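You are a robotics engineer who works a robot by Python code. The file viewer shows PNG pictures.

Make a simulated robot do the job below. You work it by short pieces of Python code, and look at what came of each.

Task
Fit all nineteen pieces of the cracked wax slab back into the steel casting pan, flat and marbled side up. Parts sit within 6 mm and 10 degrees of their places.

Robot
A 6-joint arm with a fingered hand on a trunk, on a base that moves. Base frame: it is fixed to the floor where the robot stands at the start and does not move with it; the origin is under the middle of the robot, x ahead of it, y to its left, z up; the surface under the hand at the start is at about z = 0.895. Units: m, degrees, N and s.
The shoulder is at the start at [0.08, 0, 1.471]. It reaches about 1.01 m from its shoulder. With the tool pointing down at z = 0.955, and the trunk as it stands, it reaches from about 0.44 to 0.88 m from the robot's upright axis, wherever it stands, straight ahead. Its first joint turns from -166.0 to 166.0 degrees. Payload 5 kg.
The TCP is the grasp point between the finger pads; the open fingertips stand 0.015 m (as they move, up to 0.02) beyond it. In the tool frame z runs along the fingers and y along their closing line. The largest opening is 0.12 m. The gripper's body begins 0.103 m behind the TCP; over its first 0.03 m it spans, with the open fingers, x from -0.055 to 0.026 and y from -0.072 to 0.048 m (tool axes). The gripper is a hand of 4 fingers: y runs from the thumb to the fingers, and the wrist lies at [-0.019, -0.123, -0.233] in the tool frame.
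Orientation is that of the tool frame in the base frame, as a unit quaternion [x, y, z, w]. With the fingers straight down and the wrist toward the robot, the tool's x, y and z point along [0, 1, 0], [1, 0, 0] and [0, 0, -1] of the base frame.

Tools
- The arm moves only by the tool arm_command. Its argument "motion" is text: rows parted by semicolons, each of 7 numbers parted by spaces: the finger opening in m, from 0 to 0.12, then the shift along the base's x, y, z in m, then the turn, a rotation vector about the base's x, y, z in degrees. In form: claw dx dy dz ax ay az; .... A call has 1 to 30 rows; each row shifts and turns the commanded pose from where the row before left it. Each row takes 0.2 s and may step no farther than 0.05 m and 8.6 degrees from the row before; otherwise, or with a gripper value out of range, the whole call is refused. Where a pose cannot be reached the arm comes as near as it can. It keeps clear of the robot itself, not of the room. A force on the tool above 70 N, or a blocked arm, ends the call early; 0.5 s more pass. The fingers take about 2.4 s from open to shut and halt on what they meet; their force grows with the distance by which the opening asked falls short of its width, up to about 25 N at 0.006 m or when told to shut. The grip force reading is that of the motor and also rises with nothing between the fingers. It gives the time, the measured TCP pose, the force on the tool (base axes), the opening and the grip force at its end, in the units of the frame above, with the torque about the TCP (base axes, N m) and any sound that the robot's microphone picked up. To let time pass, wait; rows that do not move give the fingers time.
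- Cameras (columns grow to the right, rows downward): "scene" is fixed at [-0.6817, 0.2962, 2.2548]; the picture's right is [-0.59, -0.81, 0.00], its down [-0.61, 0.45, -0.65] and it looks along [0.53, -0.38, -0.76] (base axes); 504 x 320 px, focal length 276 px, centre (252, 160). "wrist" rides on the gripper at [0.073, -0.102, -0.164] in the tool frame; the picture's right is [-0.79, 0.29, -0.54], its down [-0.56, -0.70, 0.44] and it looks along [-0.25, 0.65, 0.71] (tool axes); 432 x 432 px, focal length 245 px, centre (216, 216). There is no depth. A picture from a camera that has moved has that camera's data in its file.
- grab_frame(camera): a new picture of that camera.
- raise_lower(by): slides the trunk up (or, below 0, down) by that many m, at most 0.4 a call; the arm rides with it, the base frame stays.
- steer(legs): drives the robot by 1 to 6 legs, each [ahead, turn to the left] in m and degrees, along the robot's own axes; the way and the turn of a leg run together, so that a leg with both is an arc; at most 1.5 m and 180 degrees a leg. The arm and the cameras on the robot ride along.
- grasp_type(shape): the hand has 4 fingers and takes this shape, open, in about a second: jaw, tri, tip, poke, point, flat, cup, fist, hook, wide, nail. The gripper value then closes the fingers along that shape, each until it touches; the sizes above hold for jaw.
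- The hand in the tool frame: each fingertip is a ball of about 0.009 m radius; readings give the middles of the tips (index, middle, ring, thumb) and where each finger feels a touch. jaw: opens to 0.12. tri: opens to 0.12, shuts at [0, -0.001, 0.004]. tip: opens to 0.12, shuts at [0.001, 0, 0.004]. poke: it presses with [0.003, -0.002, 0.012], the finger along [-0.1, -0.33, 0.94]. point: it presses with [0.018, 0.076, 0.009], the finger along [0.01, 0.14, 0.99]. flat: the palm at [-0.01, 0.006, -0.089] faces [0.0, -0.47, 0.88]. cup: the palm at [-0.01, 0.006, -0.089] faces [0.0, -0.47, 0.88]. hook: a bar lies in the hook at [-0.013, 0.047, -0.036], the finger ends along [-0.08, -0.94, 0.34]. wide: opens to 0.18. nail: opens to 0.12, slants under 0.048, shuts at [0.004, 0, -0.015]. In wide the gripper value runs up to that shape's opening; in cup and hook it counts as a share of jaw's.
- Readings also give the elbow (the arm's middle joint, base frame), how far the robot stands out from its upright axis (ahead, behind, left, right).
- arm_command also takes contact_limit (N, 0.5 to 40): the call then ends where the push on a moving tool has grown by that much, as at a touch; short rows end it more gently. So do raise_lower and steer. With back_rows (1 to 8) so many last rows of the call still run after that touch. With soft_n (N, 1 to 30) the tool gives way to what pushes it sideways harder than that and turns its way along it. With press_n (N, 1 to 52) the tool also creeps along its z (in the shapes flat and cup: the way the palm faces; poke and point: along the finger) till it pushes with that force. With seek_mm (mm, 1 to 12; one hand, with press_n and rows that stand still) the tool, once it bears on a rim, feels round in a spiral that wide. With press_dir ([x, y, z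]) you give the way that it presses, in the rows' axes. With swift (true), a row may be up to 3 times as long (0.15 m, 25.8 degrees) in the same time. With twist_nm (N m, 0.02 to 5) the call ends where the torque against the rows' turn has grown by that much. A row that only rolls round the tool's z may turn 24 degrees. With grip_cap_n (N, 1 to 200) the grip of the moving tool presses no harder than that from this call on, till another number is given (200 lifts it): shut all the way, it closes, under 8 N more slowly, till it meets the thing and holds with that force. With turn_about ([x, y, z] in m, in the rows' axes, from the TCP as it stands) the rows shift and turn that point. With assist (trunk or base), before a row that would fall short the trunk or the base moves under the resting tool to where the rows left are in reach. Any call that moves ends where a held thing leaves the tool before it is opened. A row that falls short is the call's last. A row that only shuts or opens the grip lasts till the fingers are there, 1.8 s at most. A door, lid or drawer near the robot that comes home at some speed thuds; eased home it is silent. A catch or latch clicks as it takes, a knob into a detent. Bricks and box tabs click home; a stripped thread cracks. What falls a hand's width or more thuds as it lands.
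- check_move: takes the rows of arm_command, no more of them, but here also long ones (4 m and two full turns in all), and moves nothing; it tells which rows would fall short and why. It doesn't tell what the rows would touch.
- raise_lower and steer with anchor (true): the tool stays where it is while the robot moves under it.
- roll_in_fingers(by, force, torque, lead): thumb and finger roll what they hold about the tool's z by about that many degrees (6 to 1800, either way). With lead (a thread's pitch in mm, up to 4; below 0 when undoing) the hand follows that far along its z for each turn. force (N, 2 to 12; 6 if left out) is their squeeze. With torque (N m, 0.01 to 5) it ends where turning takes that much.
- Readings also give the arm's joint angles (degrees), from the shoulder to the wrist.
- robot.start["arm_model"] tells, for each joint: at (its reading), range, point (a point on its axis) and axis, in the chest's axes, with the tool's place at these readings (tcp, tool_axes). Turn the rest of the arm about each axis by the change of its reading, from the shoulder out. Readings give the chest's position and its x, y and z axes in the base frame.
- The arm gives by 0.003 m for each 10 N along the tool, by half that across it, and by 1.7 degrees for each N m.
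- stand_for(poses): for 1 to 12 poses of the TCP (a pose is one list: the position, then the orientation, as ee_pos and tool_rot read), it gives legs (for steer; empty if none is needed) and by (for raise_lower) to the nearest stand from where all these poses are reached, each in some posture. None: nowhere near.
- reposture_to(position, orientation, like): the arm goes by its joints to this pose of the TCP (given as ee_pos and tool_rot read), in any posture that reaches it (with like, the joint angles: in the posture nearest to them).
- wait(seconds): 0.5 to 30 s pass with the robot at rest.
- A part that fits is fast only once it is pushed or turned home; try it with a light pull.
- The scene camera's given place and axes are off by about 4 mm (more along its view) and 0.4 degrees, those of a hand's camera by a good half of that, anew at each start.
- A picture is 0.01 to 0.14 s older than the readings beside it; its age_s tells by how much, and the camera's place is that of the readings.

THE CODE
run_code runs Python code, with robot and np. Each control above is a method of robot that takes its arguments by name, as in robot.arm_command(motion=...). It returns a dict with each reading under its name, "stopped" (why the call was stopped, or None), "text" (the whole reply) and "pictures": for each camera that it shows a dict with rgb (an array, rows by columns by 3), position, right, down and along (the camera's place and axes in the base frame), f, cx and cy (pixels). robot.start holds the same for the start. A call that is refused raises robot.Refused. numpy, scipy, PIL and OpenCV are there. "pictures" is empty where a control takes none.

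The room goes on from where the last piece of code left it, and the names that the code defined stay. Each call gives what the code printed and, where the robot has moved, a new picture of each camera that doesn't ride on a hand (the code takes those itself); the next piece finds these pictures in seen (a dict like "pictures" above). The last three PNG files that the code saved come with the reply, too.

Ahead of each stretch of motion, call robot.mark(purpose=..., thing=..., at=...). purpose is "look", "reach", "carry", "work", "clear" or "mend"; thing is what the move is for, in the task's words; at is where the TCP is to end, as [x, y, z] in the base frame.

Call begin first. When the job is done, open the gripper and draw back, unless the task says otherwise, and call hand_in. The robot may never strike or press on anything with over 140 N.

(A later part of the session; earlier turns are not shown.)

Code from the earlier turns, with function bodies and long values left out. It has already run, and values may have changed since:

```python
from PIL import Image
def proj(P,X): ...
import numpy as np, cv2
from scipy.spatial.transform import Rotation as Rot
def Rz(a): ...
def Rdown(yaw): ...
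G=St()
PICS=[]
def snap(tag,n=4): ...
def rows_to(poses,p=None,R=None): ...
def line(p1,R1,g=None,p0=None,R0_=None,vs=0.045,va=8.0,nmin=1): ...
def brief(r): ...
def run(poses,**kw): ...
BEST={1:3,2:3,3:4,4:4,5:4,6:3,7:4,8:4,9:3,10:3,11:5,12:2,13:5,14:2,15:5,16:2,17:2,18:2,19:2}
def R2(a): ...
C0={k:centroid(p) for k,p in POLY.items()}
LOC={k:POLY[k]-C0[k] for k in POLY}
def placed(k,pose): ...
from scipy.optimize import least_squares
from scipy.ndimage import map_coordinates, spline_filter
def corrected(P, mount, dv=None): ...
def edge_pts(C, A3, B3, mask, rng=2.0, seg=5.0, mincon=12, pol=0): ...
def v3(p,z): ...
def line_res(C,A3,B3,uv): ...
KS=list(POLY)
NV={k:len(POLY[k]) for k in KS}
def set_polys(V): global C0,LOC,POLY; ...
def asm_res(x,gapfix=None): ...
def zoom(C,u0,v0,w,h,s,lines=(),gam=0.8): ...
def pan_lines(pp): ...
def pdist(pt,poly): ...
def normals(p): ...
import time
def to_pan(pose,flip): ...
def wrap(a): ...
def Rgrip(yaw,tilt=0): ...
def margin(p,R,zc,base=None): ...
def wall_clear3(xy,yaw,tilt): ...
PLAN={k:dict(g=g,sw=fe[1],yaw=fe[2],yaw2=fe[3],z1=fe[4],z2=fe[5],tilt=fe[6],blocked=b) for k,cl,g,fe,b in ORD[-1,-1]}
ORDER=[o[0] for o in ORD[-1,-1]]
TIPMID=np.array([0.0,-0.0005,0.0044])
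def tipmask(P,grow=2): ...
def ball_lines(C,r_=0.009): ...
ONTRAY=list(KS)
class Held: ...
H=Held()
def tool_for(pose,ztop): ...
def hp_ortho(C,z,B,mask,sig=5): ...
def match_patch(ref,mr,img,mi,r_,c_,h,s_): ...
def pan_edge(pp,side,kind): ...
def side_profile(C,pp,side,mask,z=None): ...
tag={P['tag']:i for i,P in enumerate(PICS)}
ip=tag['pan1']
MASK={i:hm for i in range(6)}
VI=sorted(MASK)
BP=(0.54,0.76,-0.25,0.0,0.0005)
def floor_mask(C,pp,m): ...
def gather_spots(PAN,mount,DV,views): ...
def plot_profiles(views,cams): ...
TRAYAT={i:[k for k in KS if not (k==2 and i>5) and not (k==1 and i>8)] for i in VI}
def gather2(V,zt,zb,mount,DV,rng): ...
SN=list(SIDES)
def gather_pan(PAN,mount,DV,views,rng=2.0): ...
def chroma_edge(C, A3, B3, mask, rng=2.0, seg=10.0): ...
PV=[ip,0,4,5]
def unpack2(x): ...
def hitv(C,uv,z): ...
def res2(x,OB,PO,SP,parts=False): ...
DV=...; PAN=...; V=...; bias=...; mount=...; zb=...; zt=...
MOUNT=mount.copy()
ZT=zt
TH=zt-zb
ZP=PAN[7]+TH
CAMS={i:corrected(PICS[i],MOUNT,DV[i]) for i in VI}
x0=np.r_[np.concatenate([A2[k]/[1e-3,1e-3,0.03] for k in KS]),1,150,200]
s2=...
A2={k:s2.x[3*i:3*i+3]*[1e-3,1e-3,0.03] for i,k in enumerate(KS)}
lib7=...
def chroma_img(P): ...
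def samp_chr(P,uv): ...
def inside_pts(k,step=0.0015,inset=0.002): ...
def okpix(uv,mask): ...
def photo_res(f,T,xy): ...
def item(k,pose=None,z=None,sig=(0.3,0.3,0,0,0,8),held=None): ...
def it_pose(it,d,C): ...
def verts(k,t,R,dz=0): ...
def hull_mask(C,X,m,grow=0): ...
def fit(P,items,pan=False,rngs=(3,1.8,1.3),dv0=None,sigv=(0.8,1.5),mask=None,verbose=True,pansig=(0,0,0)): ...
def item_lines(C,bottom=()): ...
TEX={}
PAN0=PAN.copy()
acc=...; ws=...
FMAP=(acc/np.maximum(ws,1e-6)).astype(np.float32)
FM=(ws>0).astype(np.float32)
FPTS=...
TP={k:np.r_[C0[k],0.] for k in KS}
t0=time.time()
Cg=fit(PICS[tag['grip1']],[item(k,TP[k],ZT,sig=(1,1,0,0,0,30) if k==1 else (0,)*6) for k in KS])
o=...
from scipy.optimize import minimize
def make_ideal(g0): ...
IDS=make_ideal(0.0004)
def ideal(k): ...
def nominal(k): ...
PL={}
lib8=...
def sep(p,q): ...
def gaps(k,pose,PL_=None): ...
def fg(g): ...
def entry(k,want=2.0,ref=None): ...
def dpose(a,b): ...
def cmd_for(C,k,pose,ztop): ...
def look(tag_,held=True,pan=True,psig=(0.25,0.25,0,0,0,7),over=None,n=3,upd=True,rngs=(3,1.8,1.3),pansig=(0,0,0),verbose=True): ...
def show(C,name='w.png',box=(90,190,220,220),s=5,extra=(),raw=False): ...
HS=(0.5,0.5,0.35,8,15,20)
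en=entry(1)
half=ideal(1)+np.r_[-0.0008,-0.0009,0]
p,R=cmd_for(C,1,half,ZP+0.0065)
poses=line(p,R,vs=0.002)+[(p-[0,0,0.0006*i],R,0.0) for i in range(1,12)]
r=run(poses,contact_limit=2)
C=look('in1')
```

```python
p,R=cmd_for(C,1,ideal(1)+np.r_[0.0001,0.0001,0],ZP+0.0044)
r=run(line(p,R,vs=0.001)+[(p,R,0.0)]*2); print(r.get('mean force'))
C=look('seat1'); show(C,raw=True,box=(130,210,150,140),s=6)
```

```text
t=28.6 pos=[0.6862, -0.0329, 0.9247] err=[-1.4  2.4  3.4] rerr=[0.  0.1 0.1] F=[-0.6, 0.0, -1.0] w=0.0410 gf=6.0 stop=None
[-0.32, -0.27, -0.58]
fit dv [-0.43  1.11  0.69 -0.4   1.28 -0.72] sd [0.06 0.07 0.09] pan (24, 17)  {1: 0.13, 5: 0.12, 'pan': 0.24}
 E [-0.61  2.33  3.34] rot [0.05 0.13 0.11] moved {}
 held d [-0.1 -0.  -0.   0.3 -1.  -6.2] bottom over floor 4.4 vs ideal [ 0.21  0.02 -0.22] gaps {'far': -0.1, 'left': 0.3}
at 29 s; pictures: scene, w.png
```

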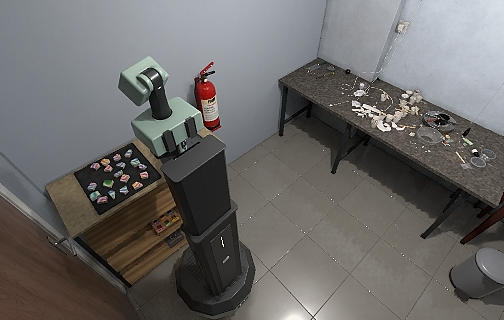

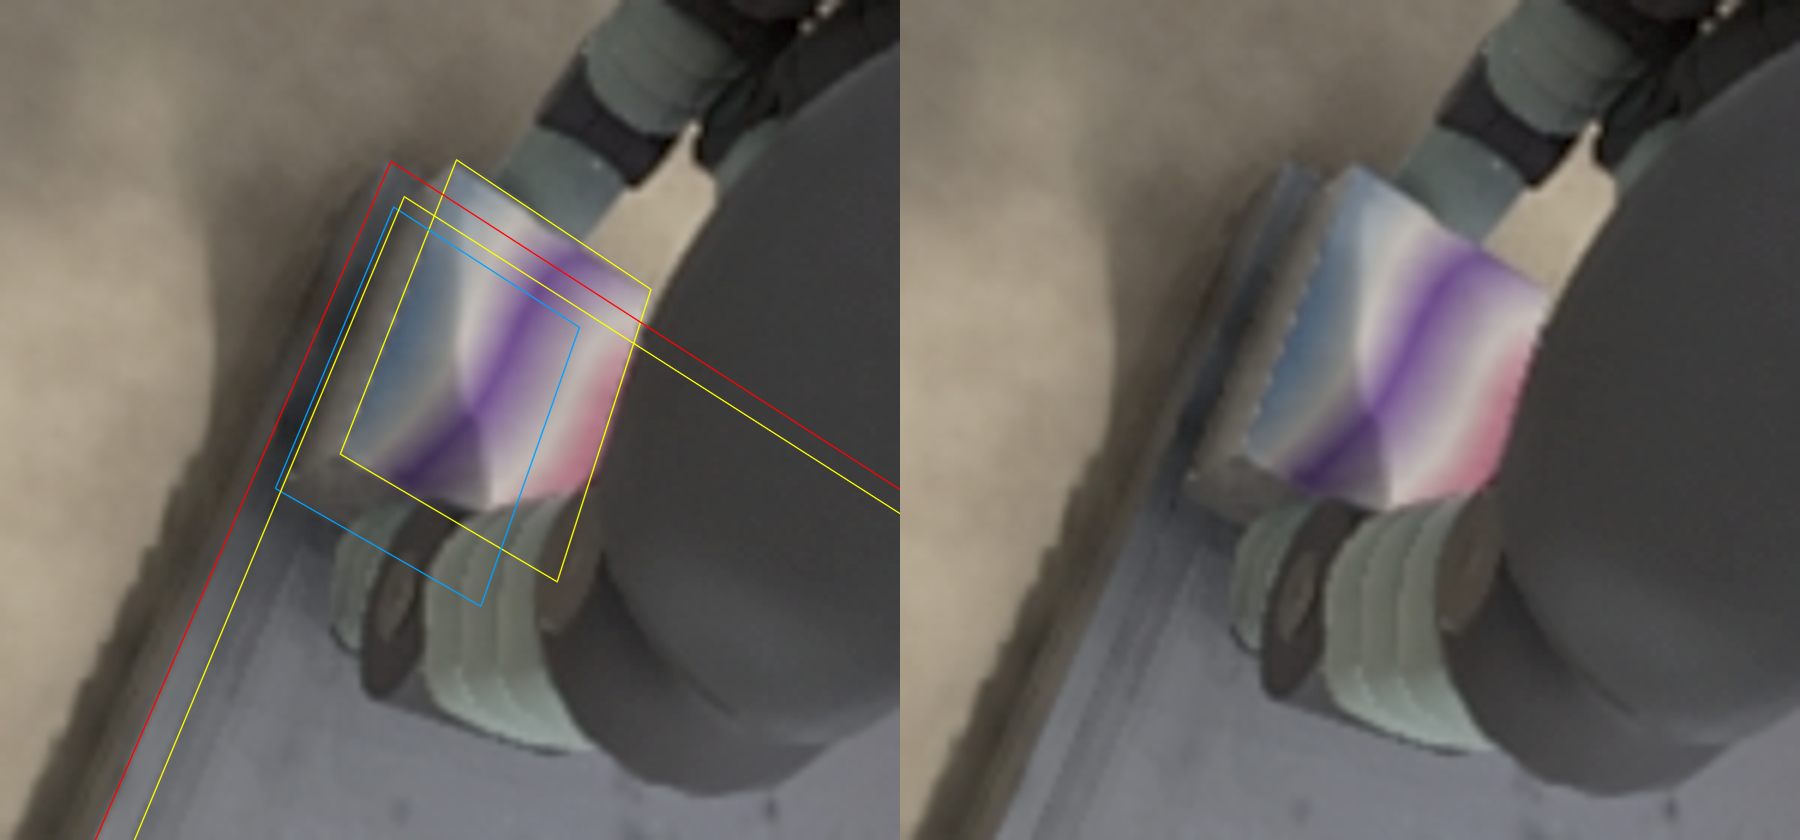

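```python
def grasp_pose(k,depth=0.003):
    pl=PLAN[k]; g=pl['g']; d=g['dir']+np.degrees(TP[k][2]); yaw=pl['yaw']+wrap(d+180*pl['sw']-pl['yaw'])
    R=Rgrip(yaw,pl['tilt']); mid=TP[k][:2]+R2(TP[k][2])@(g['ca']+g['cb'])/2
    return v3(mid,ZT-depth)-R@TIPMID,R
TIPMID=np.array([-0.0003,-0.0006,0.0048])
def place_pose(k,pose=None):
    pose=ideal(k) if pose is None else pose
    p,R=grasp_pose(k); dR=Rz(np.degrees(pose[2]-TP[k][2]))
    return v3(pose[:2],ZP)+dR@(p-v3(TP[k][:2],ZT)),dR@R
ZZ=(1.42,1.47,1.49,1.51,1.525,1.54,1.555)
print(ZZ)
for k in ORDER[1:]:
    p,R=grasp_pose(k); p2,R2_=place_pose(k)
    print(k,int(PLAN[k]['yaw']),[int(min(margin(p+[0,0,dz],R,zc) for dz in (0,0.035))) for zc in ZZ],int(PLAN[k]['yaw2']),[int(min(margin(p2+[0,0,dz],R2_,zc) for dz in (0,0.035))) for zc in ZZ],'wall %.3f'%wall_clear3(p[:2],PLAN[k]['yaw'],PLAN[k]['tilt']))
g=PLAN[3]['g']; d=(g['ca']-g['cb'])/np.linalg.norm(g['ca']-g['cb']); print([round(pdist(C0[3]+c,placed(2,TP[2])),4) for c in (g['ca'],g['ca']+0.005*d,g['cb'],g['cb']-0.005*d)])
```

```text
(1.42, 1.47, 1.49, 1.51, 1.525, 1.54, 1.555)
16 -24 [6, 12, 15, 17, 19, 21, 23] 95 [-11, -5, -2, 0, 1, 4, 6] wall 0.290
13 132 [-10, -4, -1, 0, 2, 4, 7] 7 [17, 30, 36, 39, 38, 37, 35] wall 0.149
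19 12 [7, 23, 29, 35, 40, 44, 47] -75 [12, 18, 21, 24, 26, 28, 30] wall 0.334
15 -15 [7, 22, 28, 33, 36, 38, 40] 9 [20, 33, 36, 36, 35, 33, 32] wall 0.292
10 3 [13, 27, 33, 39, 41, 40, 38] 4 [25, 35, 34, 32, 31, 29, 28] wall 0.174
3 -57 [12, -99, -99, -99, -99, -99, -99] 100 [-9, -2, 0, 4, 5, -99, -99] wall 0.029
9 -39 [9, 16, 14, 10, 4, -99, -99] 93 [0, 7, 10, 4, -99, -99, -99] wall 0.150
14 -84 [-9, -2, 0, 4, -99, -99, -99] 4 [27, 33, 32, 30, 29, 27, 26] wall 0.185
2 36 [26, 22, 20, 17, 15, 12, 7] -89 [11, 17, 20, 22, 24, 26, 28] wall 0.005
8 -84 [-4, 1, 3, 6, 8, 10, 12] 6 [23, 30, 33, 34, 33, 31, 30] wall 0.114
18 15 [7, 22, 28, 34, 39, 43, 45] -93 [9, 15, 18, 20, 22, 24, 26] wall 0.317
4 24 [29, 31, 30, 28, 27, 25, 24] 93 [-11, -5, -2, 0, 2, 4, 7] wall 0.036
6 39 [25, 34, 33, 31, 30, 29, 27] 30 [11, 17, 20, 23, 25, 27, 29] wall 0.082
5 48 [30, 30, 28, 26, 25, 23, 21] -88 [1, 7, 10, 13, 14, 16, 18] wall 0.045
7 -51 [10, 16, 19, 21, 23, 25, 25] -94 [0, 6, 9, 11, 13, 15, 17] wall 0.129
11 24 [9, 23, 29, 35, 40, 44, 44] -88 [6, 12, 15, 18, 20, 22, 24] wall 0.218
17 -60 [-4, 1, 3, 6, 8, 9, 11] 28 [6, 12, 14, 17, 18, 20, 22] wall 0.299
12 57 [16, 29, 35, 39, 38, 37, 36] 12 [19, 25, 28, 30, 32, 34, 33] wall 0.192
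[0.062, 0.0664, 0.0141, 0.0134]
at 29 s; pictures: none, as the robot has not moved
```

```python
robot.mark(purpose='clear',thing='wax piece 1 (blue-purple corner)',at=(G.C['ee']+[0,0,0.084]).round(3).tolist())
PL[1]=C['items'][1]['pose']
r=run([(G.p,G.R,0.049)])
def trunk(by):
    r=robot.raise_lower(by=by); G.last=r; G.p=G.p+[0,0,by]; print('trunk',r['chest position'],brief(r)); return r
C=look('rel1',held=False,over={1:item(1,PL[1],ZP,sig=(1,1,0.5,10,10,30))},upd=False); o=C['items'][1]; print(o['d'].round(2),fg(gaps(1,o['pose'])))
r=trunk(0.084)
C=look('out1',held=False,over={1:item(1,PL[1],ZP,sig=(1,1,0,0,0,30))}); print(dpose(PL[1],ideal(1)),fg(gaps(1,PL[1])))
show(C,raw=True,box=(110,230,150,140),s=6)
```

```text
t=30.1 pos=[0.6863, -0.033, 0.9248] err=[-1.3  2.3  3.5] rerr=[0.  0.1 0.1] F=[-0.3, 0.5, 0.0] w=0.0486 gf=0.1 stop=None
fit dv [-0.52  1.05  0.72 -0.39  1.03 -0.75] sd [0.06 0.07 0.09] pan (24, 17)  {1: 0.12, 5: 0.12, 'pan': 0.2}
 E [-0.55  2.17  3.5 ] rot [0.05 0.1  0.11] moved {}
[ 0.44 -0.53  0.15 -0.45 -0.37 -8.68] {'far': -0.6, 'left': 0.8}
trunk [0.0659, 0.1058, 1.5543] t=31.7 pos=[0.6872, -0.0334, 1.0066] err=[-0.4  1.9  1.3] rerr=[0.  0.1 0.1] F=[0.4, 0.8, 1.0] w=0.0488 gf=0.0 stop=None
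fit dv [-0.58  1.77 -0.41 -0.65  0.58 -0.05] sd [0.14 0.1  0.11] pan (20, 28)  {1: 0.17, 4: 0.17, 5: 0.11, 'pan': 0.12}
 E [-0.52  2.    1.96] rot [0.02 0.04 0.13] moved {1: [0.03, -0.51, -0.53]}
[ 0.25 -0.49 -0.75] {'far': -0.2, 'left': 0.7}
at 32 s; pictures: scene, w.png
```

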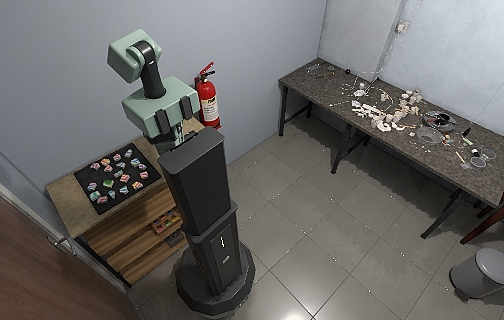

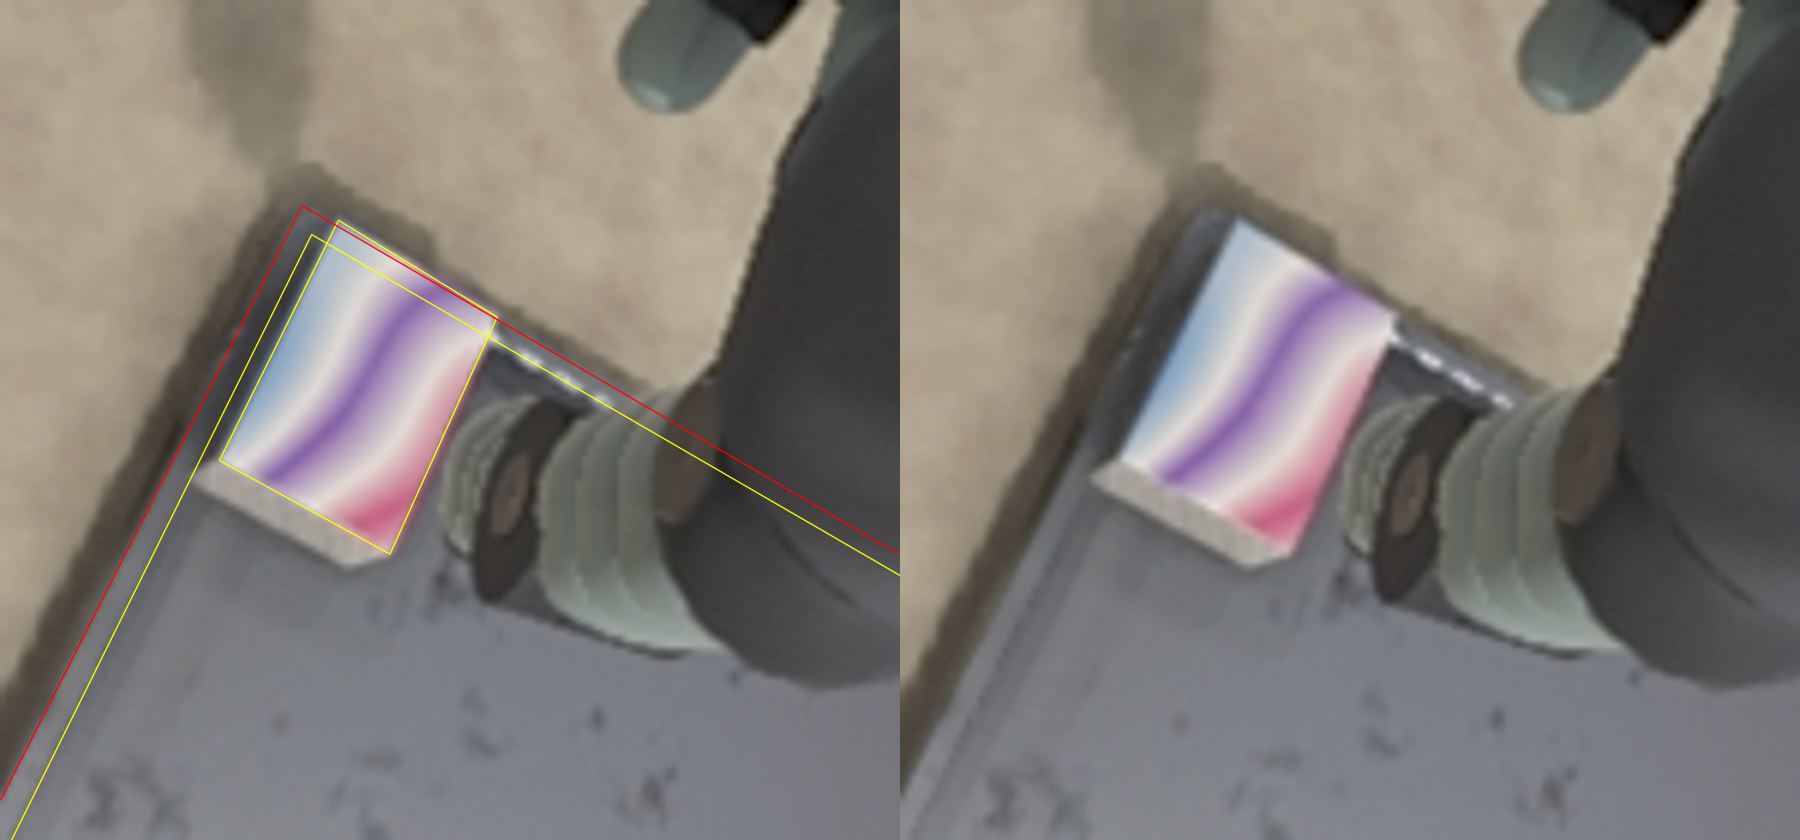

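```python
lib9=r'''
def yaw_tilt(R,ref):
    y=ref+wrap(np.degrees(np.arctan2(R[1,1],R[0,1]))-ref); M=Rdown(y).T@R
    return y,np.degrees(np.arctan2(M[0,2],M[0,0]))
def profile(n,acc=2.5,dec=3.0):
    v=np.minimum(1,np.minimum((np.arange(n)+0.6)/acc,(n-np.arange(n)-0.45)/dec)); return np.cumsum(v)/v.sum(),1/v.sum()
def travel(p0,R0_,p1,R1,g,zmid,ref0=0,ref1=0,last=0.004):
    y0,t0=yaw_tilt(R0_,ref0); y1,t1=yaw_tilt(R1,ref1); d=np.linalg.norm((p1-p0)[:2]); an=np.hypot(y1-y0,t1-t0)
    n=3
    while profile(n)[1]*d>0.046 or profile(n)[1]*an>8.2: n+=1
    out=[]
    for i,s_ in enumerate(profile(n)[0]):
        u=(i+1)/n; up=min(1,(i+1)/3); dn=min(1,(n-1-i)/3)
        z=(p0[2]+(zmid-p0[2])*np.sin(up*np.pi/2)) if u<=0.5 else (p1[2]+last+(zmid-p1[2]-last)*np.sin(dn*np.pi/2))
        out.append((v3(p0+(p1-p0)*s_,z),Rgrip(y0+(y1-y0)*s_,t0+(t1-t0)*s_),g))
    out[-1]=(out[-1][0],R1,g)
    return out+[(p1+[0,0,last*0.25],R1,g),(p1,R1,g)]
def path_ok(poses,zc=None):
    zc=G.last['chest position'][2] if zc is None else zc
    m=min(margin(p+G.E,R,zc) for p,R,g in poses); w=min(wall_clear3((p+G.E)[:2],*yaw_tilt(R,0)) for p,R,g in poses)
    return round(float(m),1),round(float(w),3)
def go(poses,minm=1.0,minw=0.008,**kw):
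    m,w=path_ok(poses)
    assert m>=minm and w>=minw,('path',m,w)
    for i in range(0,len(poses),30):
        part=poses[i:i+30]; t=robot.check_move(motion='; '.join(rows_to(part)[0]))['text']
        assert t.startswith('every row'),t
        r=run(part,**kw)
        assert not r['stopped'],r['stopped']
    return r
def nm(k): return 'wax piece %d'%k
def rise(z):
    dz=z-(G.p+G.E)[2]
    return [] if dz<0.003 else [(G.p+[0,0,dz*f],G.R,G.g) for f in ((0.2,0.55,1.0) if dz>0.012 else (0.5,1.0))]
def reach(k,lift=None,minw=0.008):
    p,R=grasp_pose(k); pre=rise(ZP+0.022) if lift is None else lift; p0=pre[-1][0] if pre else G.p
    poses=pre+travel(p0,G.R,p+[0,0,0.024]-G.E,R,PLAN[k]['g']['w']+0.0075,0.965-G.E[2],G.yref,PLAN[k]['yaw'])
    robot.mark(purpose='reach',thing=nm(k),at=p.round(3).tolist())
    go(poses,minw=minw); G.yref=PLAN[k]['yaw']
    return check_pick(k)
def check_pick(k):
    C=look('hover%d'%k,held=False,pan=False,over={k:item(k,TP[k],ZT,sig=(1,1,0,0,0,20))},rngs=(4,2,1.3),upd=False)
    o=C['items'][k]; print(' target',o['seen'],o['med'],o['npho'],o['d'].round(2))
    return C
def grip(k,depth=0.0032,cap=6):
    C=G.C; o=C['items'][k]; assert o['seen'] and o['med']<0.45 and o['npho']>60
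    TP[k]=o['pose']; p,R=grasp_pose(k,depth); pc=p-G.E; p0=G.p
    poses=[(v3(p0+(pc-p0)*min(1,2.5*f),p0[2]+(pc[2]-p0[2])*f),R,G.g) for f in (0.3,0.68,0.9,0.98,1.0)]+[(pc,R,0.0)]
    r=run(poses,grip_cap_n=cap); assert not r['stopped']; print(' touch',r.get('touch'))
    ONTRAY.remove(k); time.sleep(0.3); P=snap('grip%d'%k,3)
    C=fit(P,[item(k,TP[k],ZT,sig=(1.5,1.5,0.1,4,4,60))]+[item(j,TP[j],ZT,sig=(0.08,0.08,0,0,0,2)) for j in ONTRAY],rngs=(4,2,1.3)); C['cmdp']=G.p.copy(); C['cmdR']=G.R.copy(); G.C=C; P['C']=C
    # the height of the hand over the tray: also from the hover picture and the move
    o=C['items'][k]; H.k=k; H.t=C['Rt'].T@(o['t']-C['ee']); H.R=C['Rt'].T@o['R']; E=C['ee']-G.p
    print(' grip: moved',o['d'].round(2),'E',(E*1e3).round(2),'depth %.1f'%((ZT-(C['ee']+C['Rt']@TIPMID)[2])*1e3),'w %.1f/%.1f'%(r['gripper_width']*1e3,PLAN[k]['g']['w']*1e3),'npho',o['npho']); G.E=E
    return C
def ztop_hover(k):
    near=any(isinstance(j,(int,np.integer)) for j in gaps(k,ideal(k))) or PLAN[k]['blocked']
    return (ZP if near else PAN[6])+0.005+TH
def carry(k,lift=None,minw=0.008):
    en=entry(k); G.en=en; print(' entry',dpose(en,ideal(k)),fg(gaps(k,en)))
    p,R=tool_for(en,ztop_hover(k)); y,t=yaw_tilt(R,PLAN[k]['yaw2']); R=Rgrip(y,PLAN[k]['tilt']); p=v3(en[:2],ztop_hover(k))-R@H.t
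    pre=rise(ZT+0.028) if lift is None else lift; p0=pre[-1][0] if pre else G.p
    poses=pre+travel(p0,G.R,p-G.E,R,0.0,0.968-G.E[2],G.yref,PLAN[k]['yaw2'])
    robot.mark(purpose='carry',thing=nm(k),at=tool_for(ideal(k),ZP)[0].round(3).tolist())
    go(poses,minw=minw); G.yref=PLAN[k]['yaw2']
    return check_hover(k)
def check_hover(k):
    C=look('over%d'%k,rngs=(4,2,1.3)); en=entry(k); G.en=en
    print(' entry',dpose(en,ideal(k)),fg(gaps(k,en)),'off',dpose(C['items'][k]['pose'],en),'stop at %.1f'%(stop_height(k,C)*1e3))
    return C
def stop_height(k,C,open_=0.0035):
    # how far over the floor the piece's underside is when a fingertip meets a neighbour or the rim
    o=C['items'][k]; tips=np.array(G.last['fingertips'])[[0,3]]; best=0.0
    for pose in (ideal(k),G.en):
        dR=Rz(wrap(np.degrees(pose[2]-o['pose'][2])))
        for tp,sg,rad in zip(tips,(1,-1),(0.009,0.0102)):
            for op in (0,open_):
                c=dR@(C['ee']+C['Rt']@(tp+[0,sg*op,0])-o['t']); xy=c[:2]+pose[:2]; cz=c[2]+TH
                q=(xy-PAN[:2])@R2(PAN[2]); e=np.abs(q)-PAN[3:5]/2; e=e.max(); drim=max(0,-e,e-PAN[5])
                obs=[(drim,PAN[6]-PAN[7])]+[(max(0,pdist(xy,placed(j,PL[j]))),TH) for j in PL if np.linalg.norm(PL[j][:2]-xy)<0.06]
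                for d,h in obs:
                    d=max(0,d-0.001)
                    if d<rad: best=max(best,h+np.sqrt(rad*rad-d*d)-cz)
    return best
'''
exec(lib9); G.yref=9
C=reach(16); show(C,raw=True,box=(110,210,170,160),s=5,extra=ball_lines(C))
```

```text
t=35.3 pos=[0.5333, 0.4885, 0.9458] err=[-1.2  3.7  3.3] rerr=[ 0.3  0.  -0. ] F=[-0.5, -1.5, 0.1] w=0.0422 gf=0.1 stop=None
fit dv [-0.42  0.12  0.05  1.28  0.55  0.98] sd [0.12 0.11 0.15] pan (0, 0)  {2: 0.45, 3: 0.87, 4: 1.5, 6: 0.51, 9: 0.27, 12: 0.4, 14: 0.28, 16: 0.14, 19: 0.31}
 E [-1.01  1.54  4.17] rot [0.11 0.09 0.09] moved {}
 target True 0.14 460 [-0.33 -0.05  0.    0.    0.    2.59]
at 35 s; pictures: scene, w.png
```

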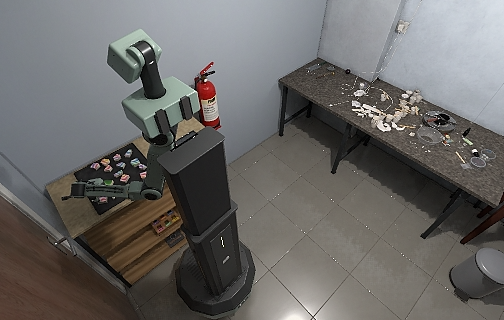

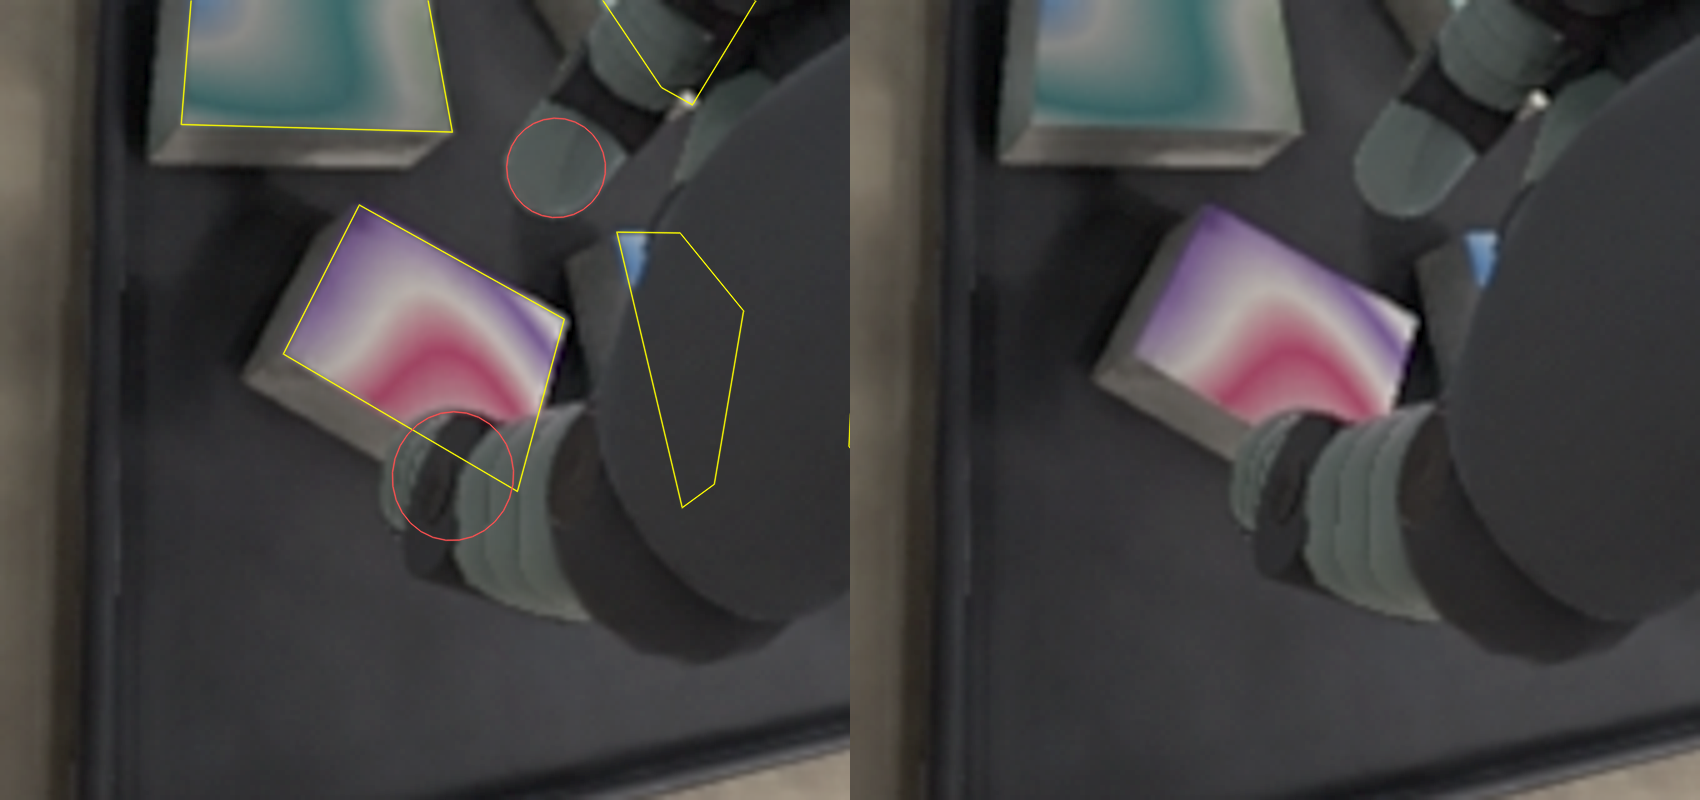

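```python
Image.fromarray(zoom(C,0,0,432,432,3,item_lines(C),gam=0.7)).save('w.png')
```

```text
at 35 s; pictures: w.png
```

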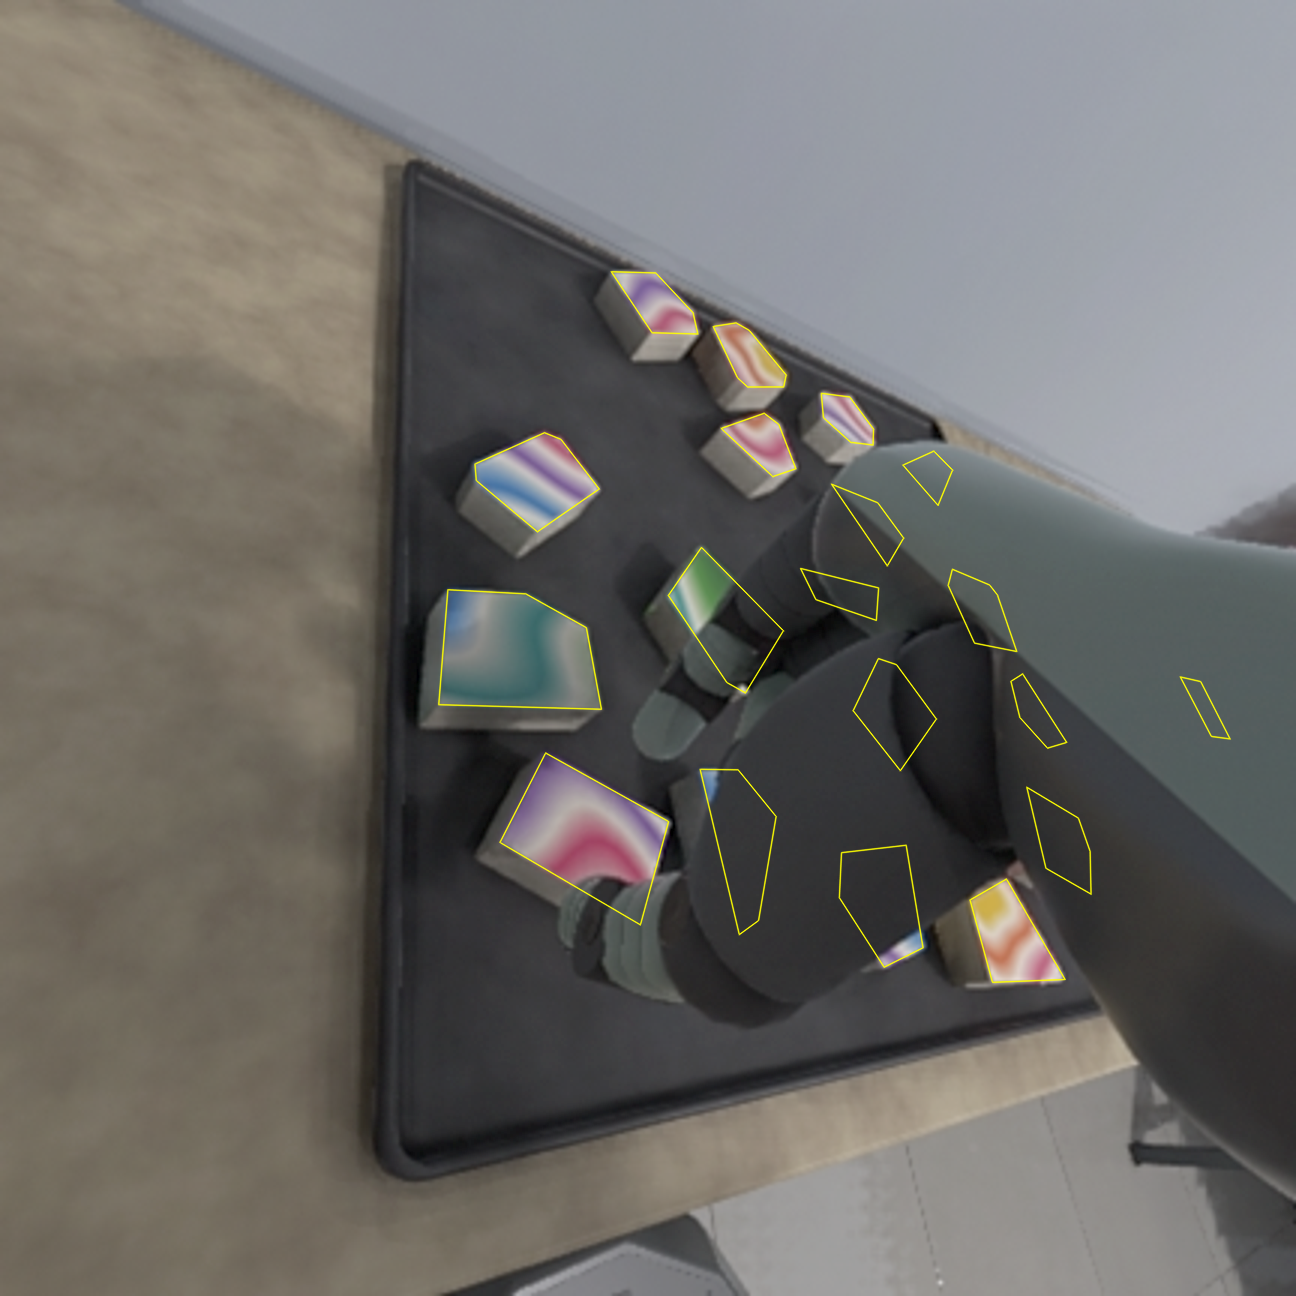

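```python
lib7=lib7.replace("np.full(2*len(ph[0]) if ph else 0,0.1)","np.full(2*len(ph[0]) if ph else 0,0.1*min(1,abs(area(proj(C,tops[i])))/(area(LOC[items[i]['k']])*1e6))**2)")
exec(lib7)
def ztop_hover(k):
    near=any(isinstance(j,(int,np.integer)) for j in gaps(k,ideal(k))) or PLAN[k]['blocked']
    return (ZP if near else PAN[6])+0.006+TH
C=grip(16)
C=carry(16); show(C,raw=True,box=(110,200,180,170),s=5)
```

```text
t=37.5 pos=[0.5328, 0.4879, 0.919] err=[-1.9  2.7  2.9] rerr=[ 0.3  0.  -0. ] F=[-0.7, -0.2, 0.3] w=0.0291 gf=5.7 stop=None
 touch [[0.0009, 0.0178, 0.005], None, None, [0.0, -0.0155, 0.0032]]
fit dv [ 0.76 -0.85  0.11  0.93  0.65  0.51] sd [0.22 0.16 0.29] pan (0, 0)  {16: 0.2, 2: 0.48, 3: 1.04, 4: 1.55, 5: 0.4, 6: 0.59, 9: 0.29, 14: 0.24}
 grip: moved [ 0.47 -0.01  0.01  1.55 -1.34  3.79] E [-1.08  1.49  3.35] depth 4.0 w 29.1/33.1 npho 341
 entry [-1.16 -1.82 -0.17] {1: 1.9, 'left': 1.9}
t=42.3 pos=[0.6379, -0.0412, 0.9467] err=[-0.4  1.8  4.2] rerr=[-0.2  0.1 -0.1] F=[0.0, -0.3, -1.0] w=0.0283 gf=6.1 stop=None
fit dv [-0.02 -0.22  0.62 -1.69 -0.66  0.78] sd [0.06 0.05 0.11] pan (27, 21)  {16: 0.21, 2: 1.45, 6: 0.83, 9: 1.38, 10: 1.44, 11: 0.53, 12: 1.6, 13: 1.31, 14: 0.85, 15: 0.66, 17: 0.69, 18: 0.93, 19: 0.68, 'pan': 0.44}
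 E [-0.79  2.06  3.45] rot [-0.22  0.04  0.01] moved {}
 held d [ 0.1 -0.7  0.2 -2.   6.6 -7.2] bottom over floor 24.6 vs ideal [-0.88 -1.95  0.25] gaps {1: 1.6, 'left': 1.9}
 entry [-1.16 -1.82 -0.17] {1: 1.9, 'left': 1.9} off [ 0.28 -0.13  0.42] stop at 2.6
at 42 s; pictures: scene, w.png
```

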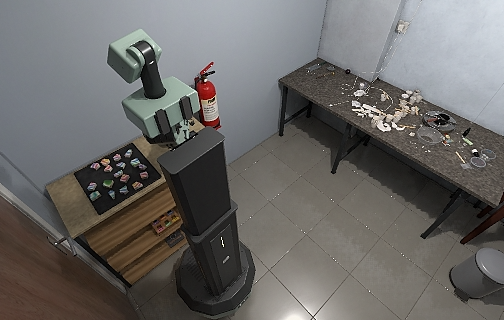

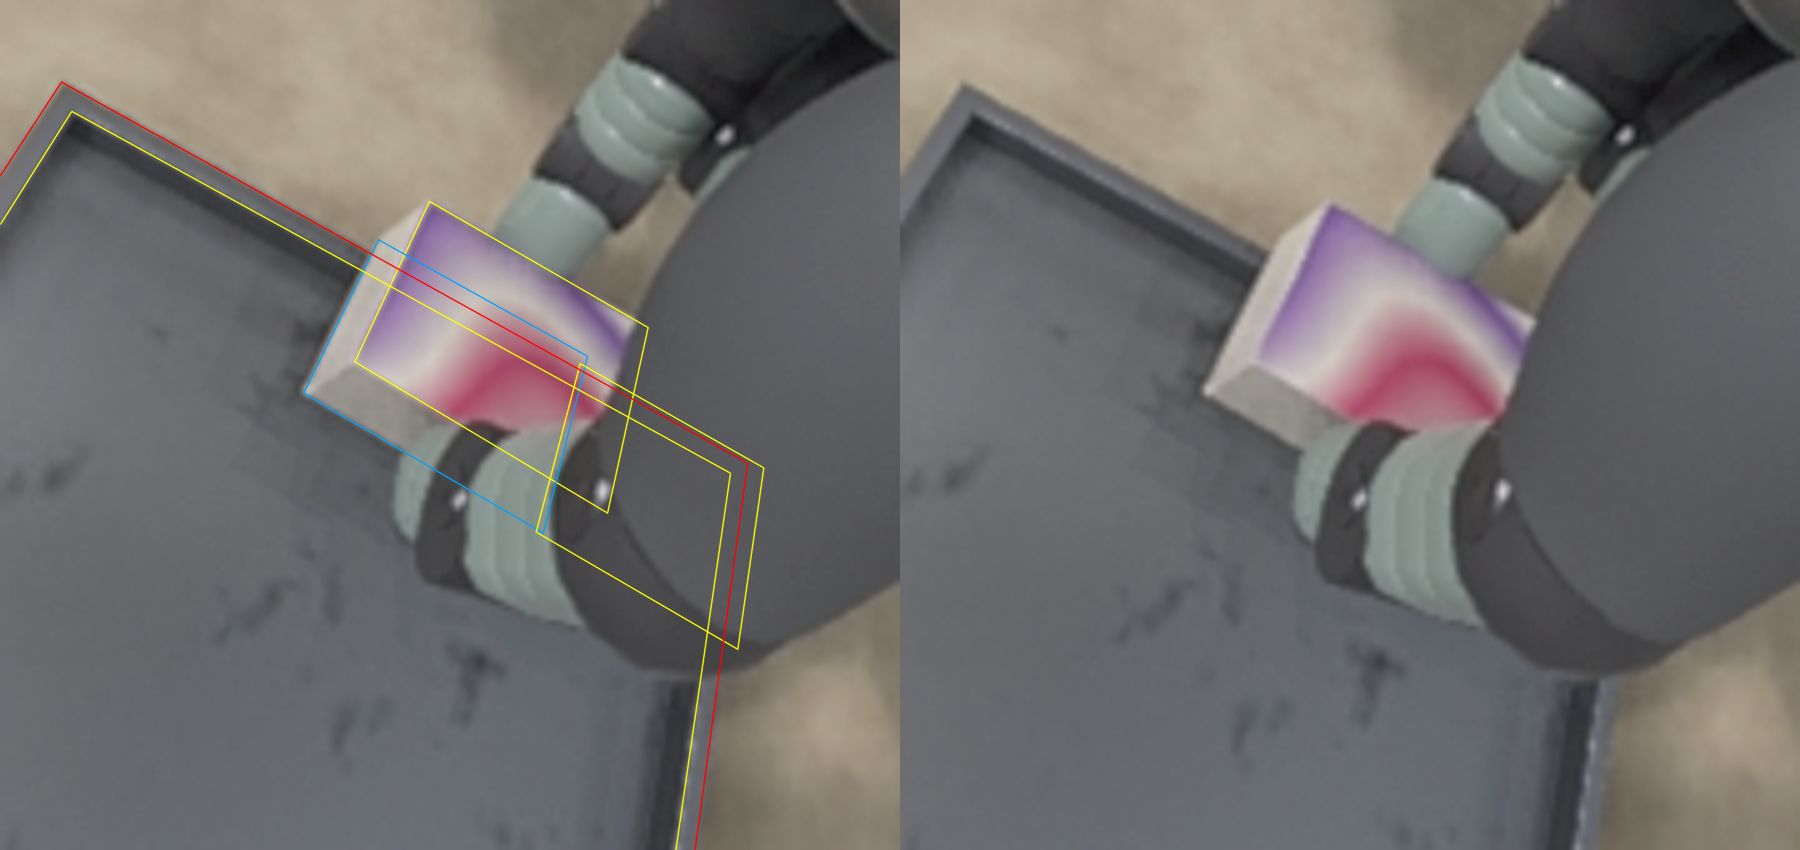

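```python
def scene_mask(C):
    m=tipmask(C,3)
    for k,o in C['items'].items():
        if o['tool'] or o['t'][1]<0.1: hull_mask(C,np.vstack([verts(k,o['t'],o['R']),verts(k,o['t'],o['R'],-TH)]),m,2)
    return m
def add_views(tags):
    tg={P['tag']:i for i,P in enumerate(PICS)}
    for t_ in tags:
        i=tg[t_]; C=PICS[i]['C']; MASK[i]=scene_mask(C); DV[i]=C['dv']; TRAYAT[i]=[k for k,o in C['items'].items() if not o['tool'] and o['t'][1]>0.1 and k!=2 and not (t_.startswith('grip') and k==int(t_[4:]))]
        if i not in VI: VI.append(i)
        if C['ee'][1]<0.1 and i not in PV: PV.append(i)
def global_ba(iters=(1.8,1.5)):
    global V,zt,zb,mount,bias,PAN,DV,FMAP,FM,FPTS,PAN0,MOUNT
    Vf=V.ravel()*1e3; SC=np.array([1e-3,1e-3,1e-2,1e-3,1e-3,1e-3,1e-3,1e-3]); pp=PAN.copy(); pp[5]=0.004; pp[3:5]+=2*(PAN[5]-0.004); mount=MOUNT.copy()
    for rng in iters:
        OB=gather2(V,ZT,ZT-TH,mount,DV,rng); PO={i:o for i,o in gather_pan(pp,mount,DV,PV,rng).items() if len(o)}; SP=gather_spots(pp,mount,DV,PV)
        x0=np.r_[mount,bias,pp/SC,np.concatenate([DV[i] for i in VI])]
        fn=lambda x,parts=False: res2(np.r_[Vf,ZT*1e3,(ZT-TH)*1e3,x],OB,PO,SP,parts)
        sol=least_squares(fn,x0,loss='soft_l1',max_nfev=12)
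        _,_,_,mount,bias,pp,DV=unpack2(np.r_[Vf,0,0,sol.x])
        print([(len(r_),float(np.median(np.abs(r_)).round(2))) for r_ in fn(sol.x,True)[:3]],'mount',mount.round(2),pp.round(4))
    print({PICS[i]['tag']:DV[i].round(1).tolist() for i in VI})
    return pp,mount
add_views(['hov1','out1','hover16','over16'])
t0=time.time(); pp,mt=global_ba(); print(time.time()-t0,PAN.round(4),MOUNT.round(2))
PANold=PAN.copy(); PAN=pp.copy()
plot_profiles([PV[-3],PV[-2],PV[-1]],{i:corrected(PICS[i],mt,DV[i]) for i in VI}); PAN=PANold
```

```text
[(1655, 0.26), (151, 0.28), (740, 0.14)] mount [-0.42  1.61  0.82  1.71  2.16  0.22] [ 0.6468 -0.1234  0.1495  0.1517  0.2015  0.004   0.9101  0.9016]
[(1656, 0.26), (150, 0.28), (730, 0.13)] mount [-0.41  1.6   0.81  1.66  2.13  0.22] [ 0.6468 -0.1234  0.1496  0.1517  0.2015  0.004   0.9102  0.9017]
{'start': [0.5, -0.5, -0.3, -1.6, -0.5, 2.4], 'drive': [0.1, 0.1, 0.5, 0.1, -0.5, -0.4], 'look0': [0.4, 0.0, -0.7, 2.8, 0.7, 0.3], 'look1': [-0.7, -0.6, -0.0, 0.4, 0.7, -0.9], 'look2': [-0.1, 0.2, -0.6, -1.2, -0.5, -1.9], 'look3': [-0.6, 0.3, -0.5, 1.3, -3.6, -0.0], 'hover1': [-0.6, -0.8, 0.8, -0.9, 0.3, 0.7], 'down1': [-0.4, -0.1, 0.2, 0.1, 0.3, 0.1], 'lift1': [0.0, 0.4, 0.1, 0.6, -0.1, -1.2], 'pan1': [1.0, -1.0, 1.3, 0.2, -0.7, -0.9], 'hov1': [1.7, 0.3, -0.0, 0.2, 0.9, -0.5], 'out1': [-0.5, 1.5, -0.4, -0.1, 0.8, -0.2], 'hover16': [-0.1, -0.0, -0.1, -0.1, 0.9, 0.7], 'over16': [0.1, -0.4, 0.6, -0.9, -0.6, 1.1]}
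18.59289312362671 [ 0.6467 -0.1234  0.1485  0.1516  0.2014  0.0041  0.91    0.9017] [-0.48  1.47  0.88  0.94  2.14  0.39]
at 42 s; pictures: w.png
```

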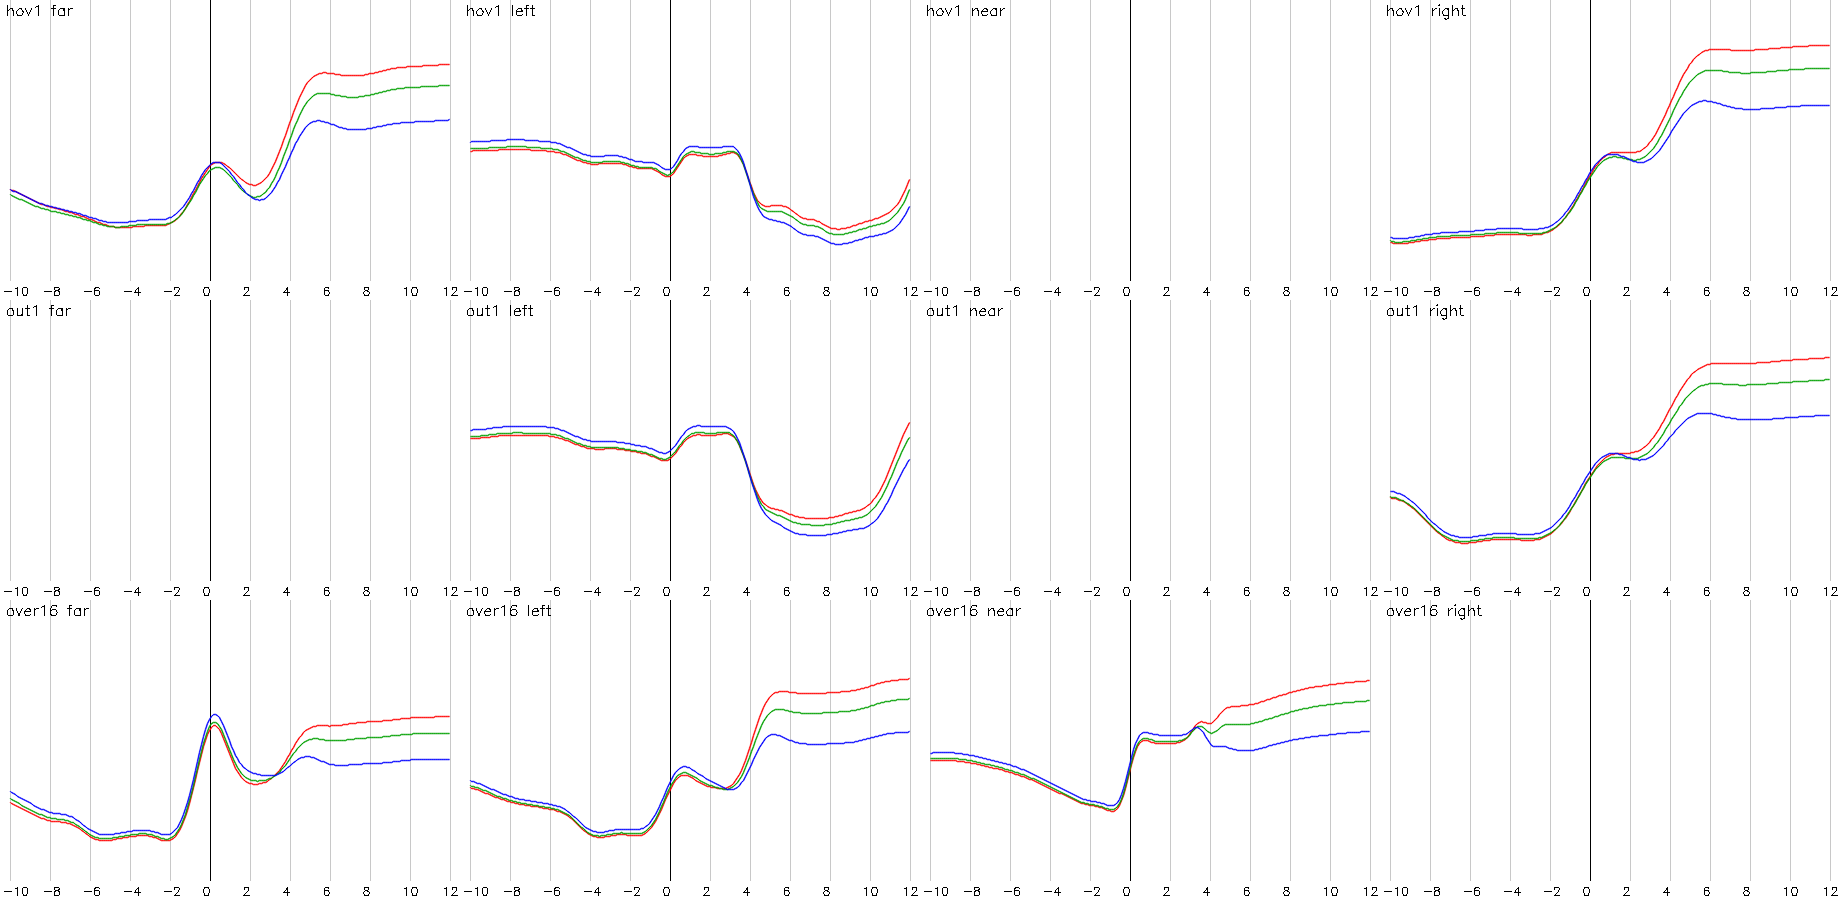

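```python
PAN=pp.copy(); PAN[5]=0.00405; PAN[3:5]-=0.0001; PAN0=PAN.copy(); ZP=PAN[7]+TH; MOUNT=mt.copy()
acc=0; ws=0
for i in PV:
    Ci=corrected(PICS[i],MOUNT,DV[i]); w=1/np.linalg.norm(Ci['position']-v3(PAN[:2],PAN[7]))**4
    o,m=hp_ortho(Ci,PAN[7],BP,floor_mask(Ci,PAN,MASK[i])); acc=acc+w*o*m; ws=ws+w*m
FMAP=(acc/np.maximum(ws,1e-6)).astype(np.float32); FM=(ws>0).astype(np.float32)
FPTS=[(int(r_),int(c_)) for c_,r_ in cv2.goodFeaturesToTrack(FMAP,50,0.01,14,mask=cv2.erode(FM.astype(np.uint8),np.ones((21,21),np.uint8)),blockSize=9)[:,0]]
IDS=make_ideal(0.0004)
lib8=lib8.replace("    for k in ONTRAY: its.append","    for k in ([] if pan else ONTRAY): its.append").replace("for k,p in PL.items(): its.append","for k,p in (PL.items() if pan else []): its.append").replace("    for k in PL:\n        o=C['items'][k]","    for k in (PL if pan else []):\n        o=C['items'][k]")
exec(lib8)
lib10=r'''
def lower(k,margin_=0.0008):
    C=G.C; o=C['items'][k]; h0=o['t'][2]-ZP; hs=stop_height(k,C); h1=hs+(margin_ if hs>0 else 0.0005); G.h1=h1
    tops=[TH] if h0>TH else []; tops+=[PAN[6]-PAN[7]] if any(isinstance(j,str) for j in gaps(k,G.en)) else []
    hh=[h0-0.0015]
    while hh[-1]>h1+1e-6:
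        slow=any(t_-0.002<hh[-1]<t_+0.004 for t_ in tops) or hh[-1]<h1+0.004
        hh.append(max(h1,hh[-1]-(0.002 if slow else 0.0042)))
    poses=[(*cmd_for(C,k,G.en,ZP+h),0.0) for h in hh]; poses.append(poses[-1])
    r=run(poses,contact_limit=2.5)
    if r['stopped']:
        G.p=np.array(r['ee_pos'])-G.E; G.p[:2]=poses[-1][0][:2]
    C=look('in%d'%k); print(' wanted height %.1f'%(h1*1e3),'off',dpose(C['items'][k]['pose'],G.en))
    return C
def seat_release(k,pose=None,opn=0.007):
    C=G.C; pose=ideal(k) if pose is None else pose; h=stop_height(k,C); h=h+0.0006 if h>0 else 0.0002
    p,R=cmd_for(C,k,pose,ZP+h); w=G.last['gripper_width']
    r=run(line(p,R,g=0.0,vs=0.0011,nmin=2)+[(p,R,0.0)]*2); print(' mean F',r.get('mean force'))
    C=look('seat%d'%k,verbose=True)
    return C
def release(k,opn=0.007):
    C=G.C; pose=C['items'][k]['pose']; w=G.last['gripper_width']
    robot.mark(purpose='clear',thing=nm(k),at=(C['ee']+[0,0,0.025]).round(3).tolist())
    r=run([(G.p,G.R,w+opn)]); PL[k]=pose
    return check_rel(k)
def check_rel(k):
    C=look('rel%d'%k,held=False,over={k:item(k,PL[k],ZP,sig=(1.5,1.5,1.0,30,30,40))},rngs=(4,2,1.3),upd=False,verbose=False); o=C['items'][k]
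    print(' 6dof',o['d'].round(1),'med',o['med'],'npho',o['npho'])
    C=look('rel%db'%k,held=False,over={k:item(k,o['pose'],ZP,sig=(1.5,1.5,0,0,0,40))})
    print(' laid',k,'vs ideal',dpose(PL[k],ideal(k)),fg(gaps(k,PL[k])))
    return C
'''
exec(lib10)
C=check_hover(16)
C=lower(16); show(C,raw=True,box=(110,200,180,170),s=5)
```

```text
fit dv [ 0.17 -0.33  0.55 -0.77 -0.94  0.18] sd [0.08 0.08 0.15] pan (27, 21)  {16: 0.19, 'pan': 0.2}
 E [-0.6   1.95  3.39] rot [-0.17  0.02 -0.03] moved {}
 held d [ 0.1 -0.7  0.2 -1.8  6.7 -7.1] bottom over floor 24.6 vs ideal [-0.77 -2.04  0.15] gaps {1: 1.5, 'left': 2.1}
 entry [-1.17 -1.82 -0.17] {1: 1.9, 'left': 1.9} off [ 0.41 -0.23  0.32] stop at 2.7
t=44.5 pos=[0.6359, -0.0409, 0.925] err=[-2.1  1.9  3.5] rerr=[-0.2  0.1  0.2] F=[0.1, -0.8, 0.1] w=0.0283 gf=5.7 stop=None
fit dv [-0.78 -0.18 -0.32 -0.8  -0.72 -1.1 ] sd [0.07 0.06 0.13] pan (29, 19)  {16: 0.2, 'pan': 0.25}
 E [-1.44  2.06  3.31] rot [-0.21  0.05  0.31] moved {}
 held d [ 0.1 -0.7  0.2 -1.5  6.5 -6.7] bottom over floor 3.5 vs ideal [-1.93 -1.7   0.14] gaps {1: 2.6, 'left': 1.6}
 wanted height 3.5 off [-0.76  0.11  0.31]
at 45 s; pictures: scene, w.png
```

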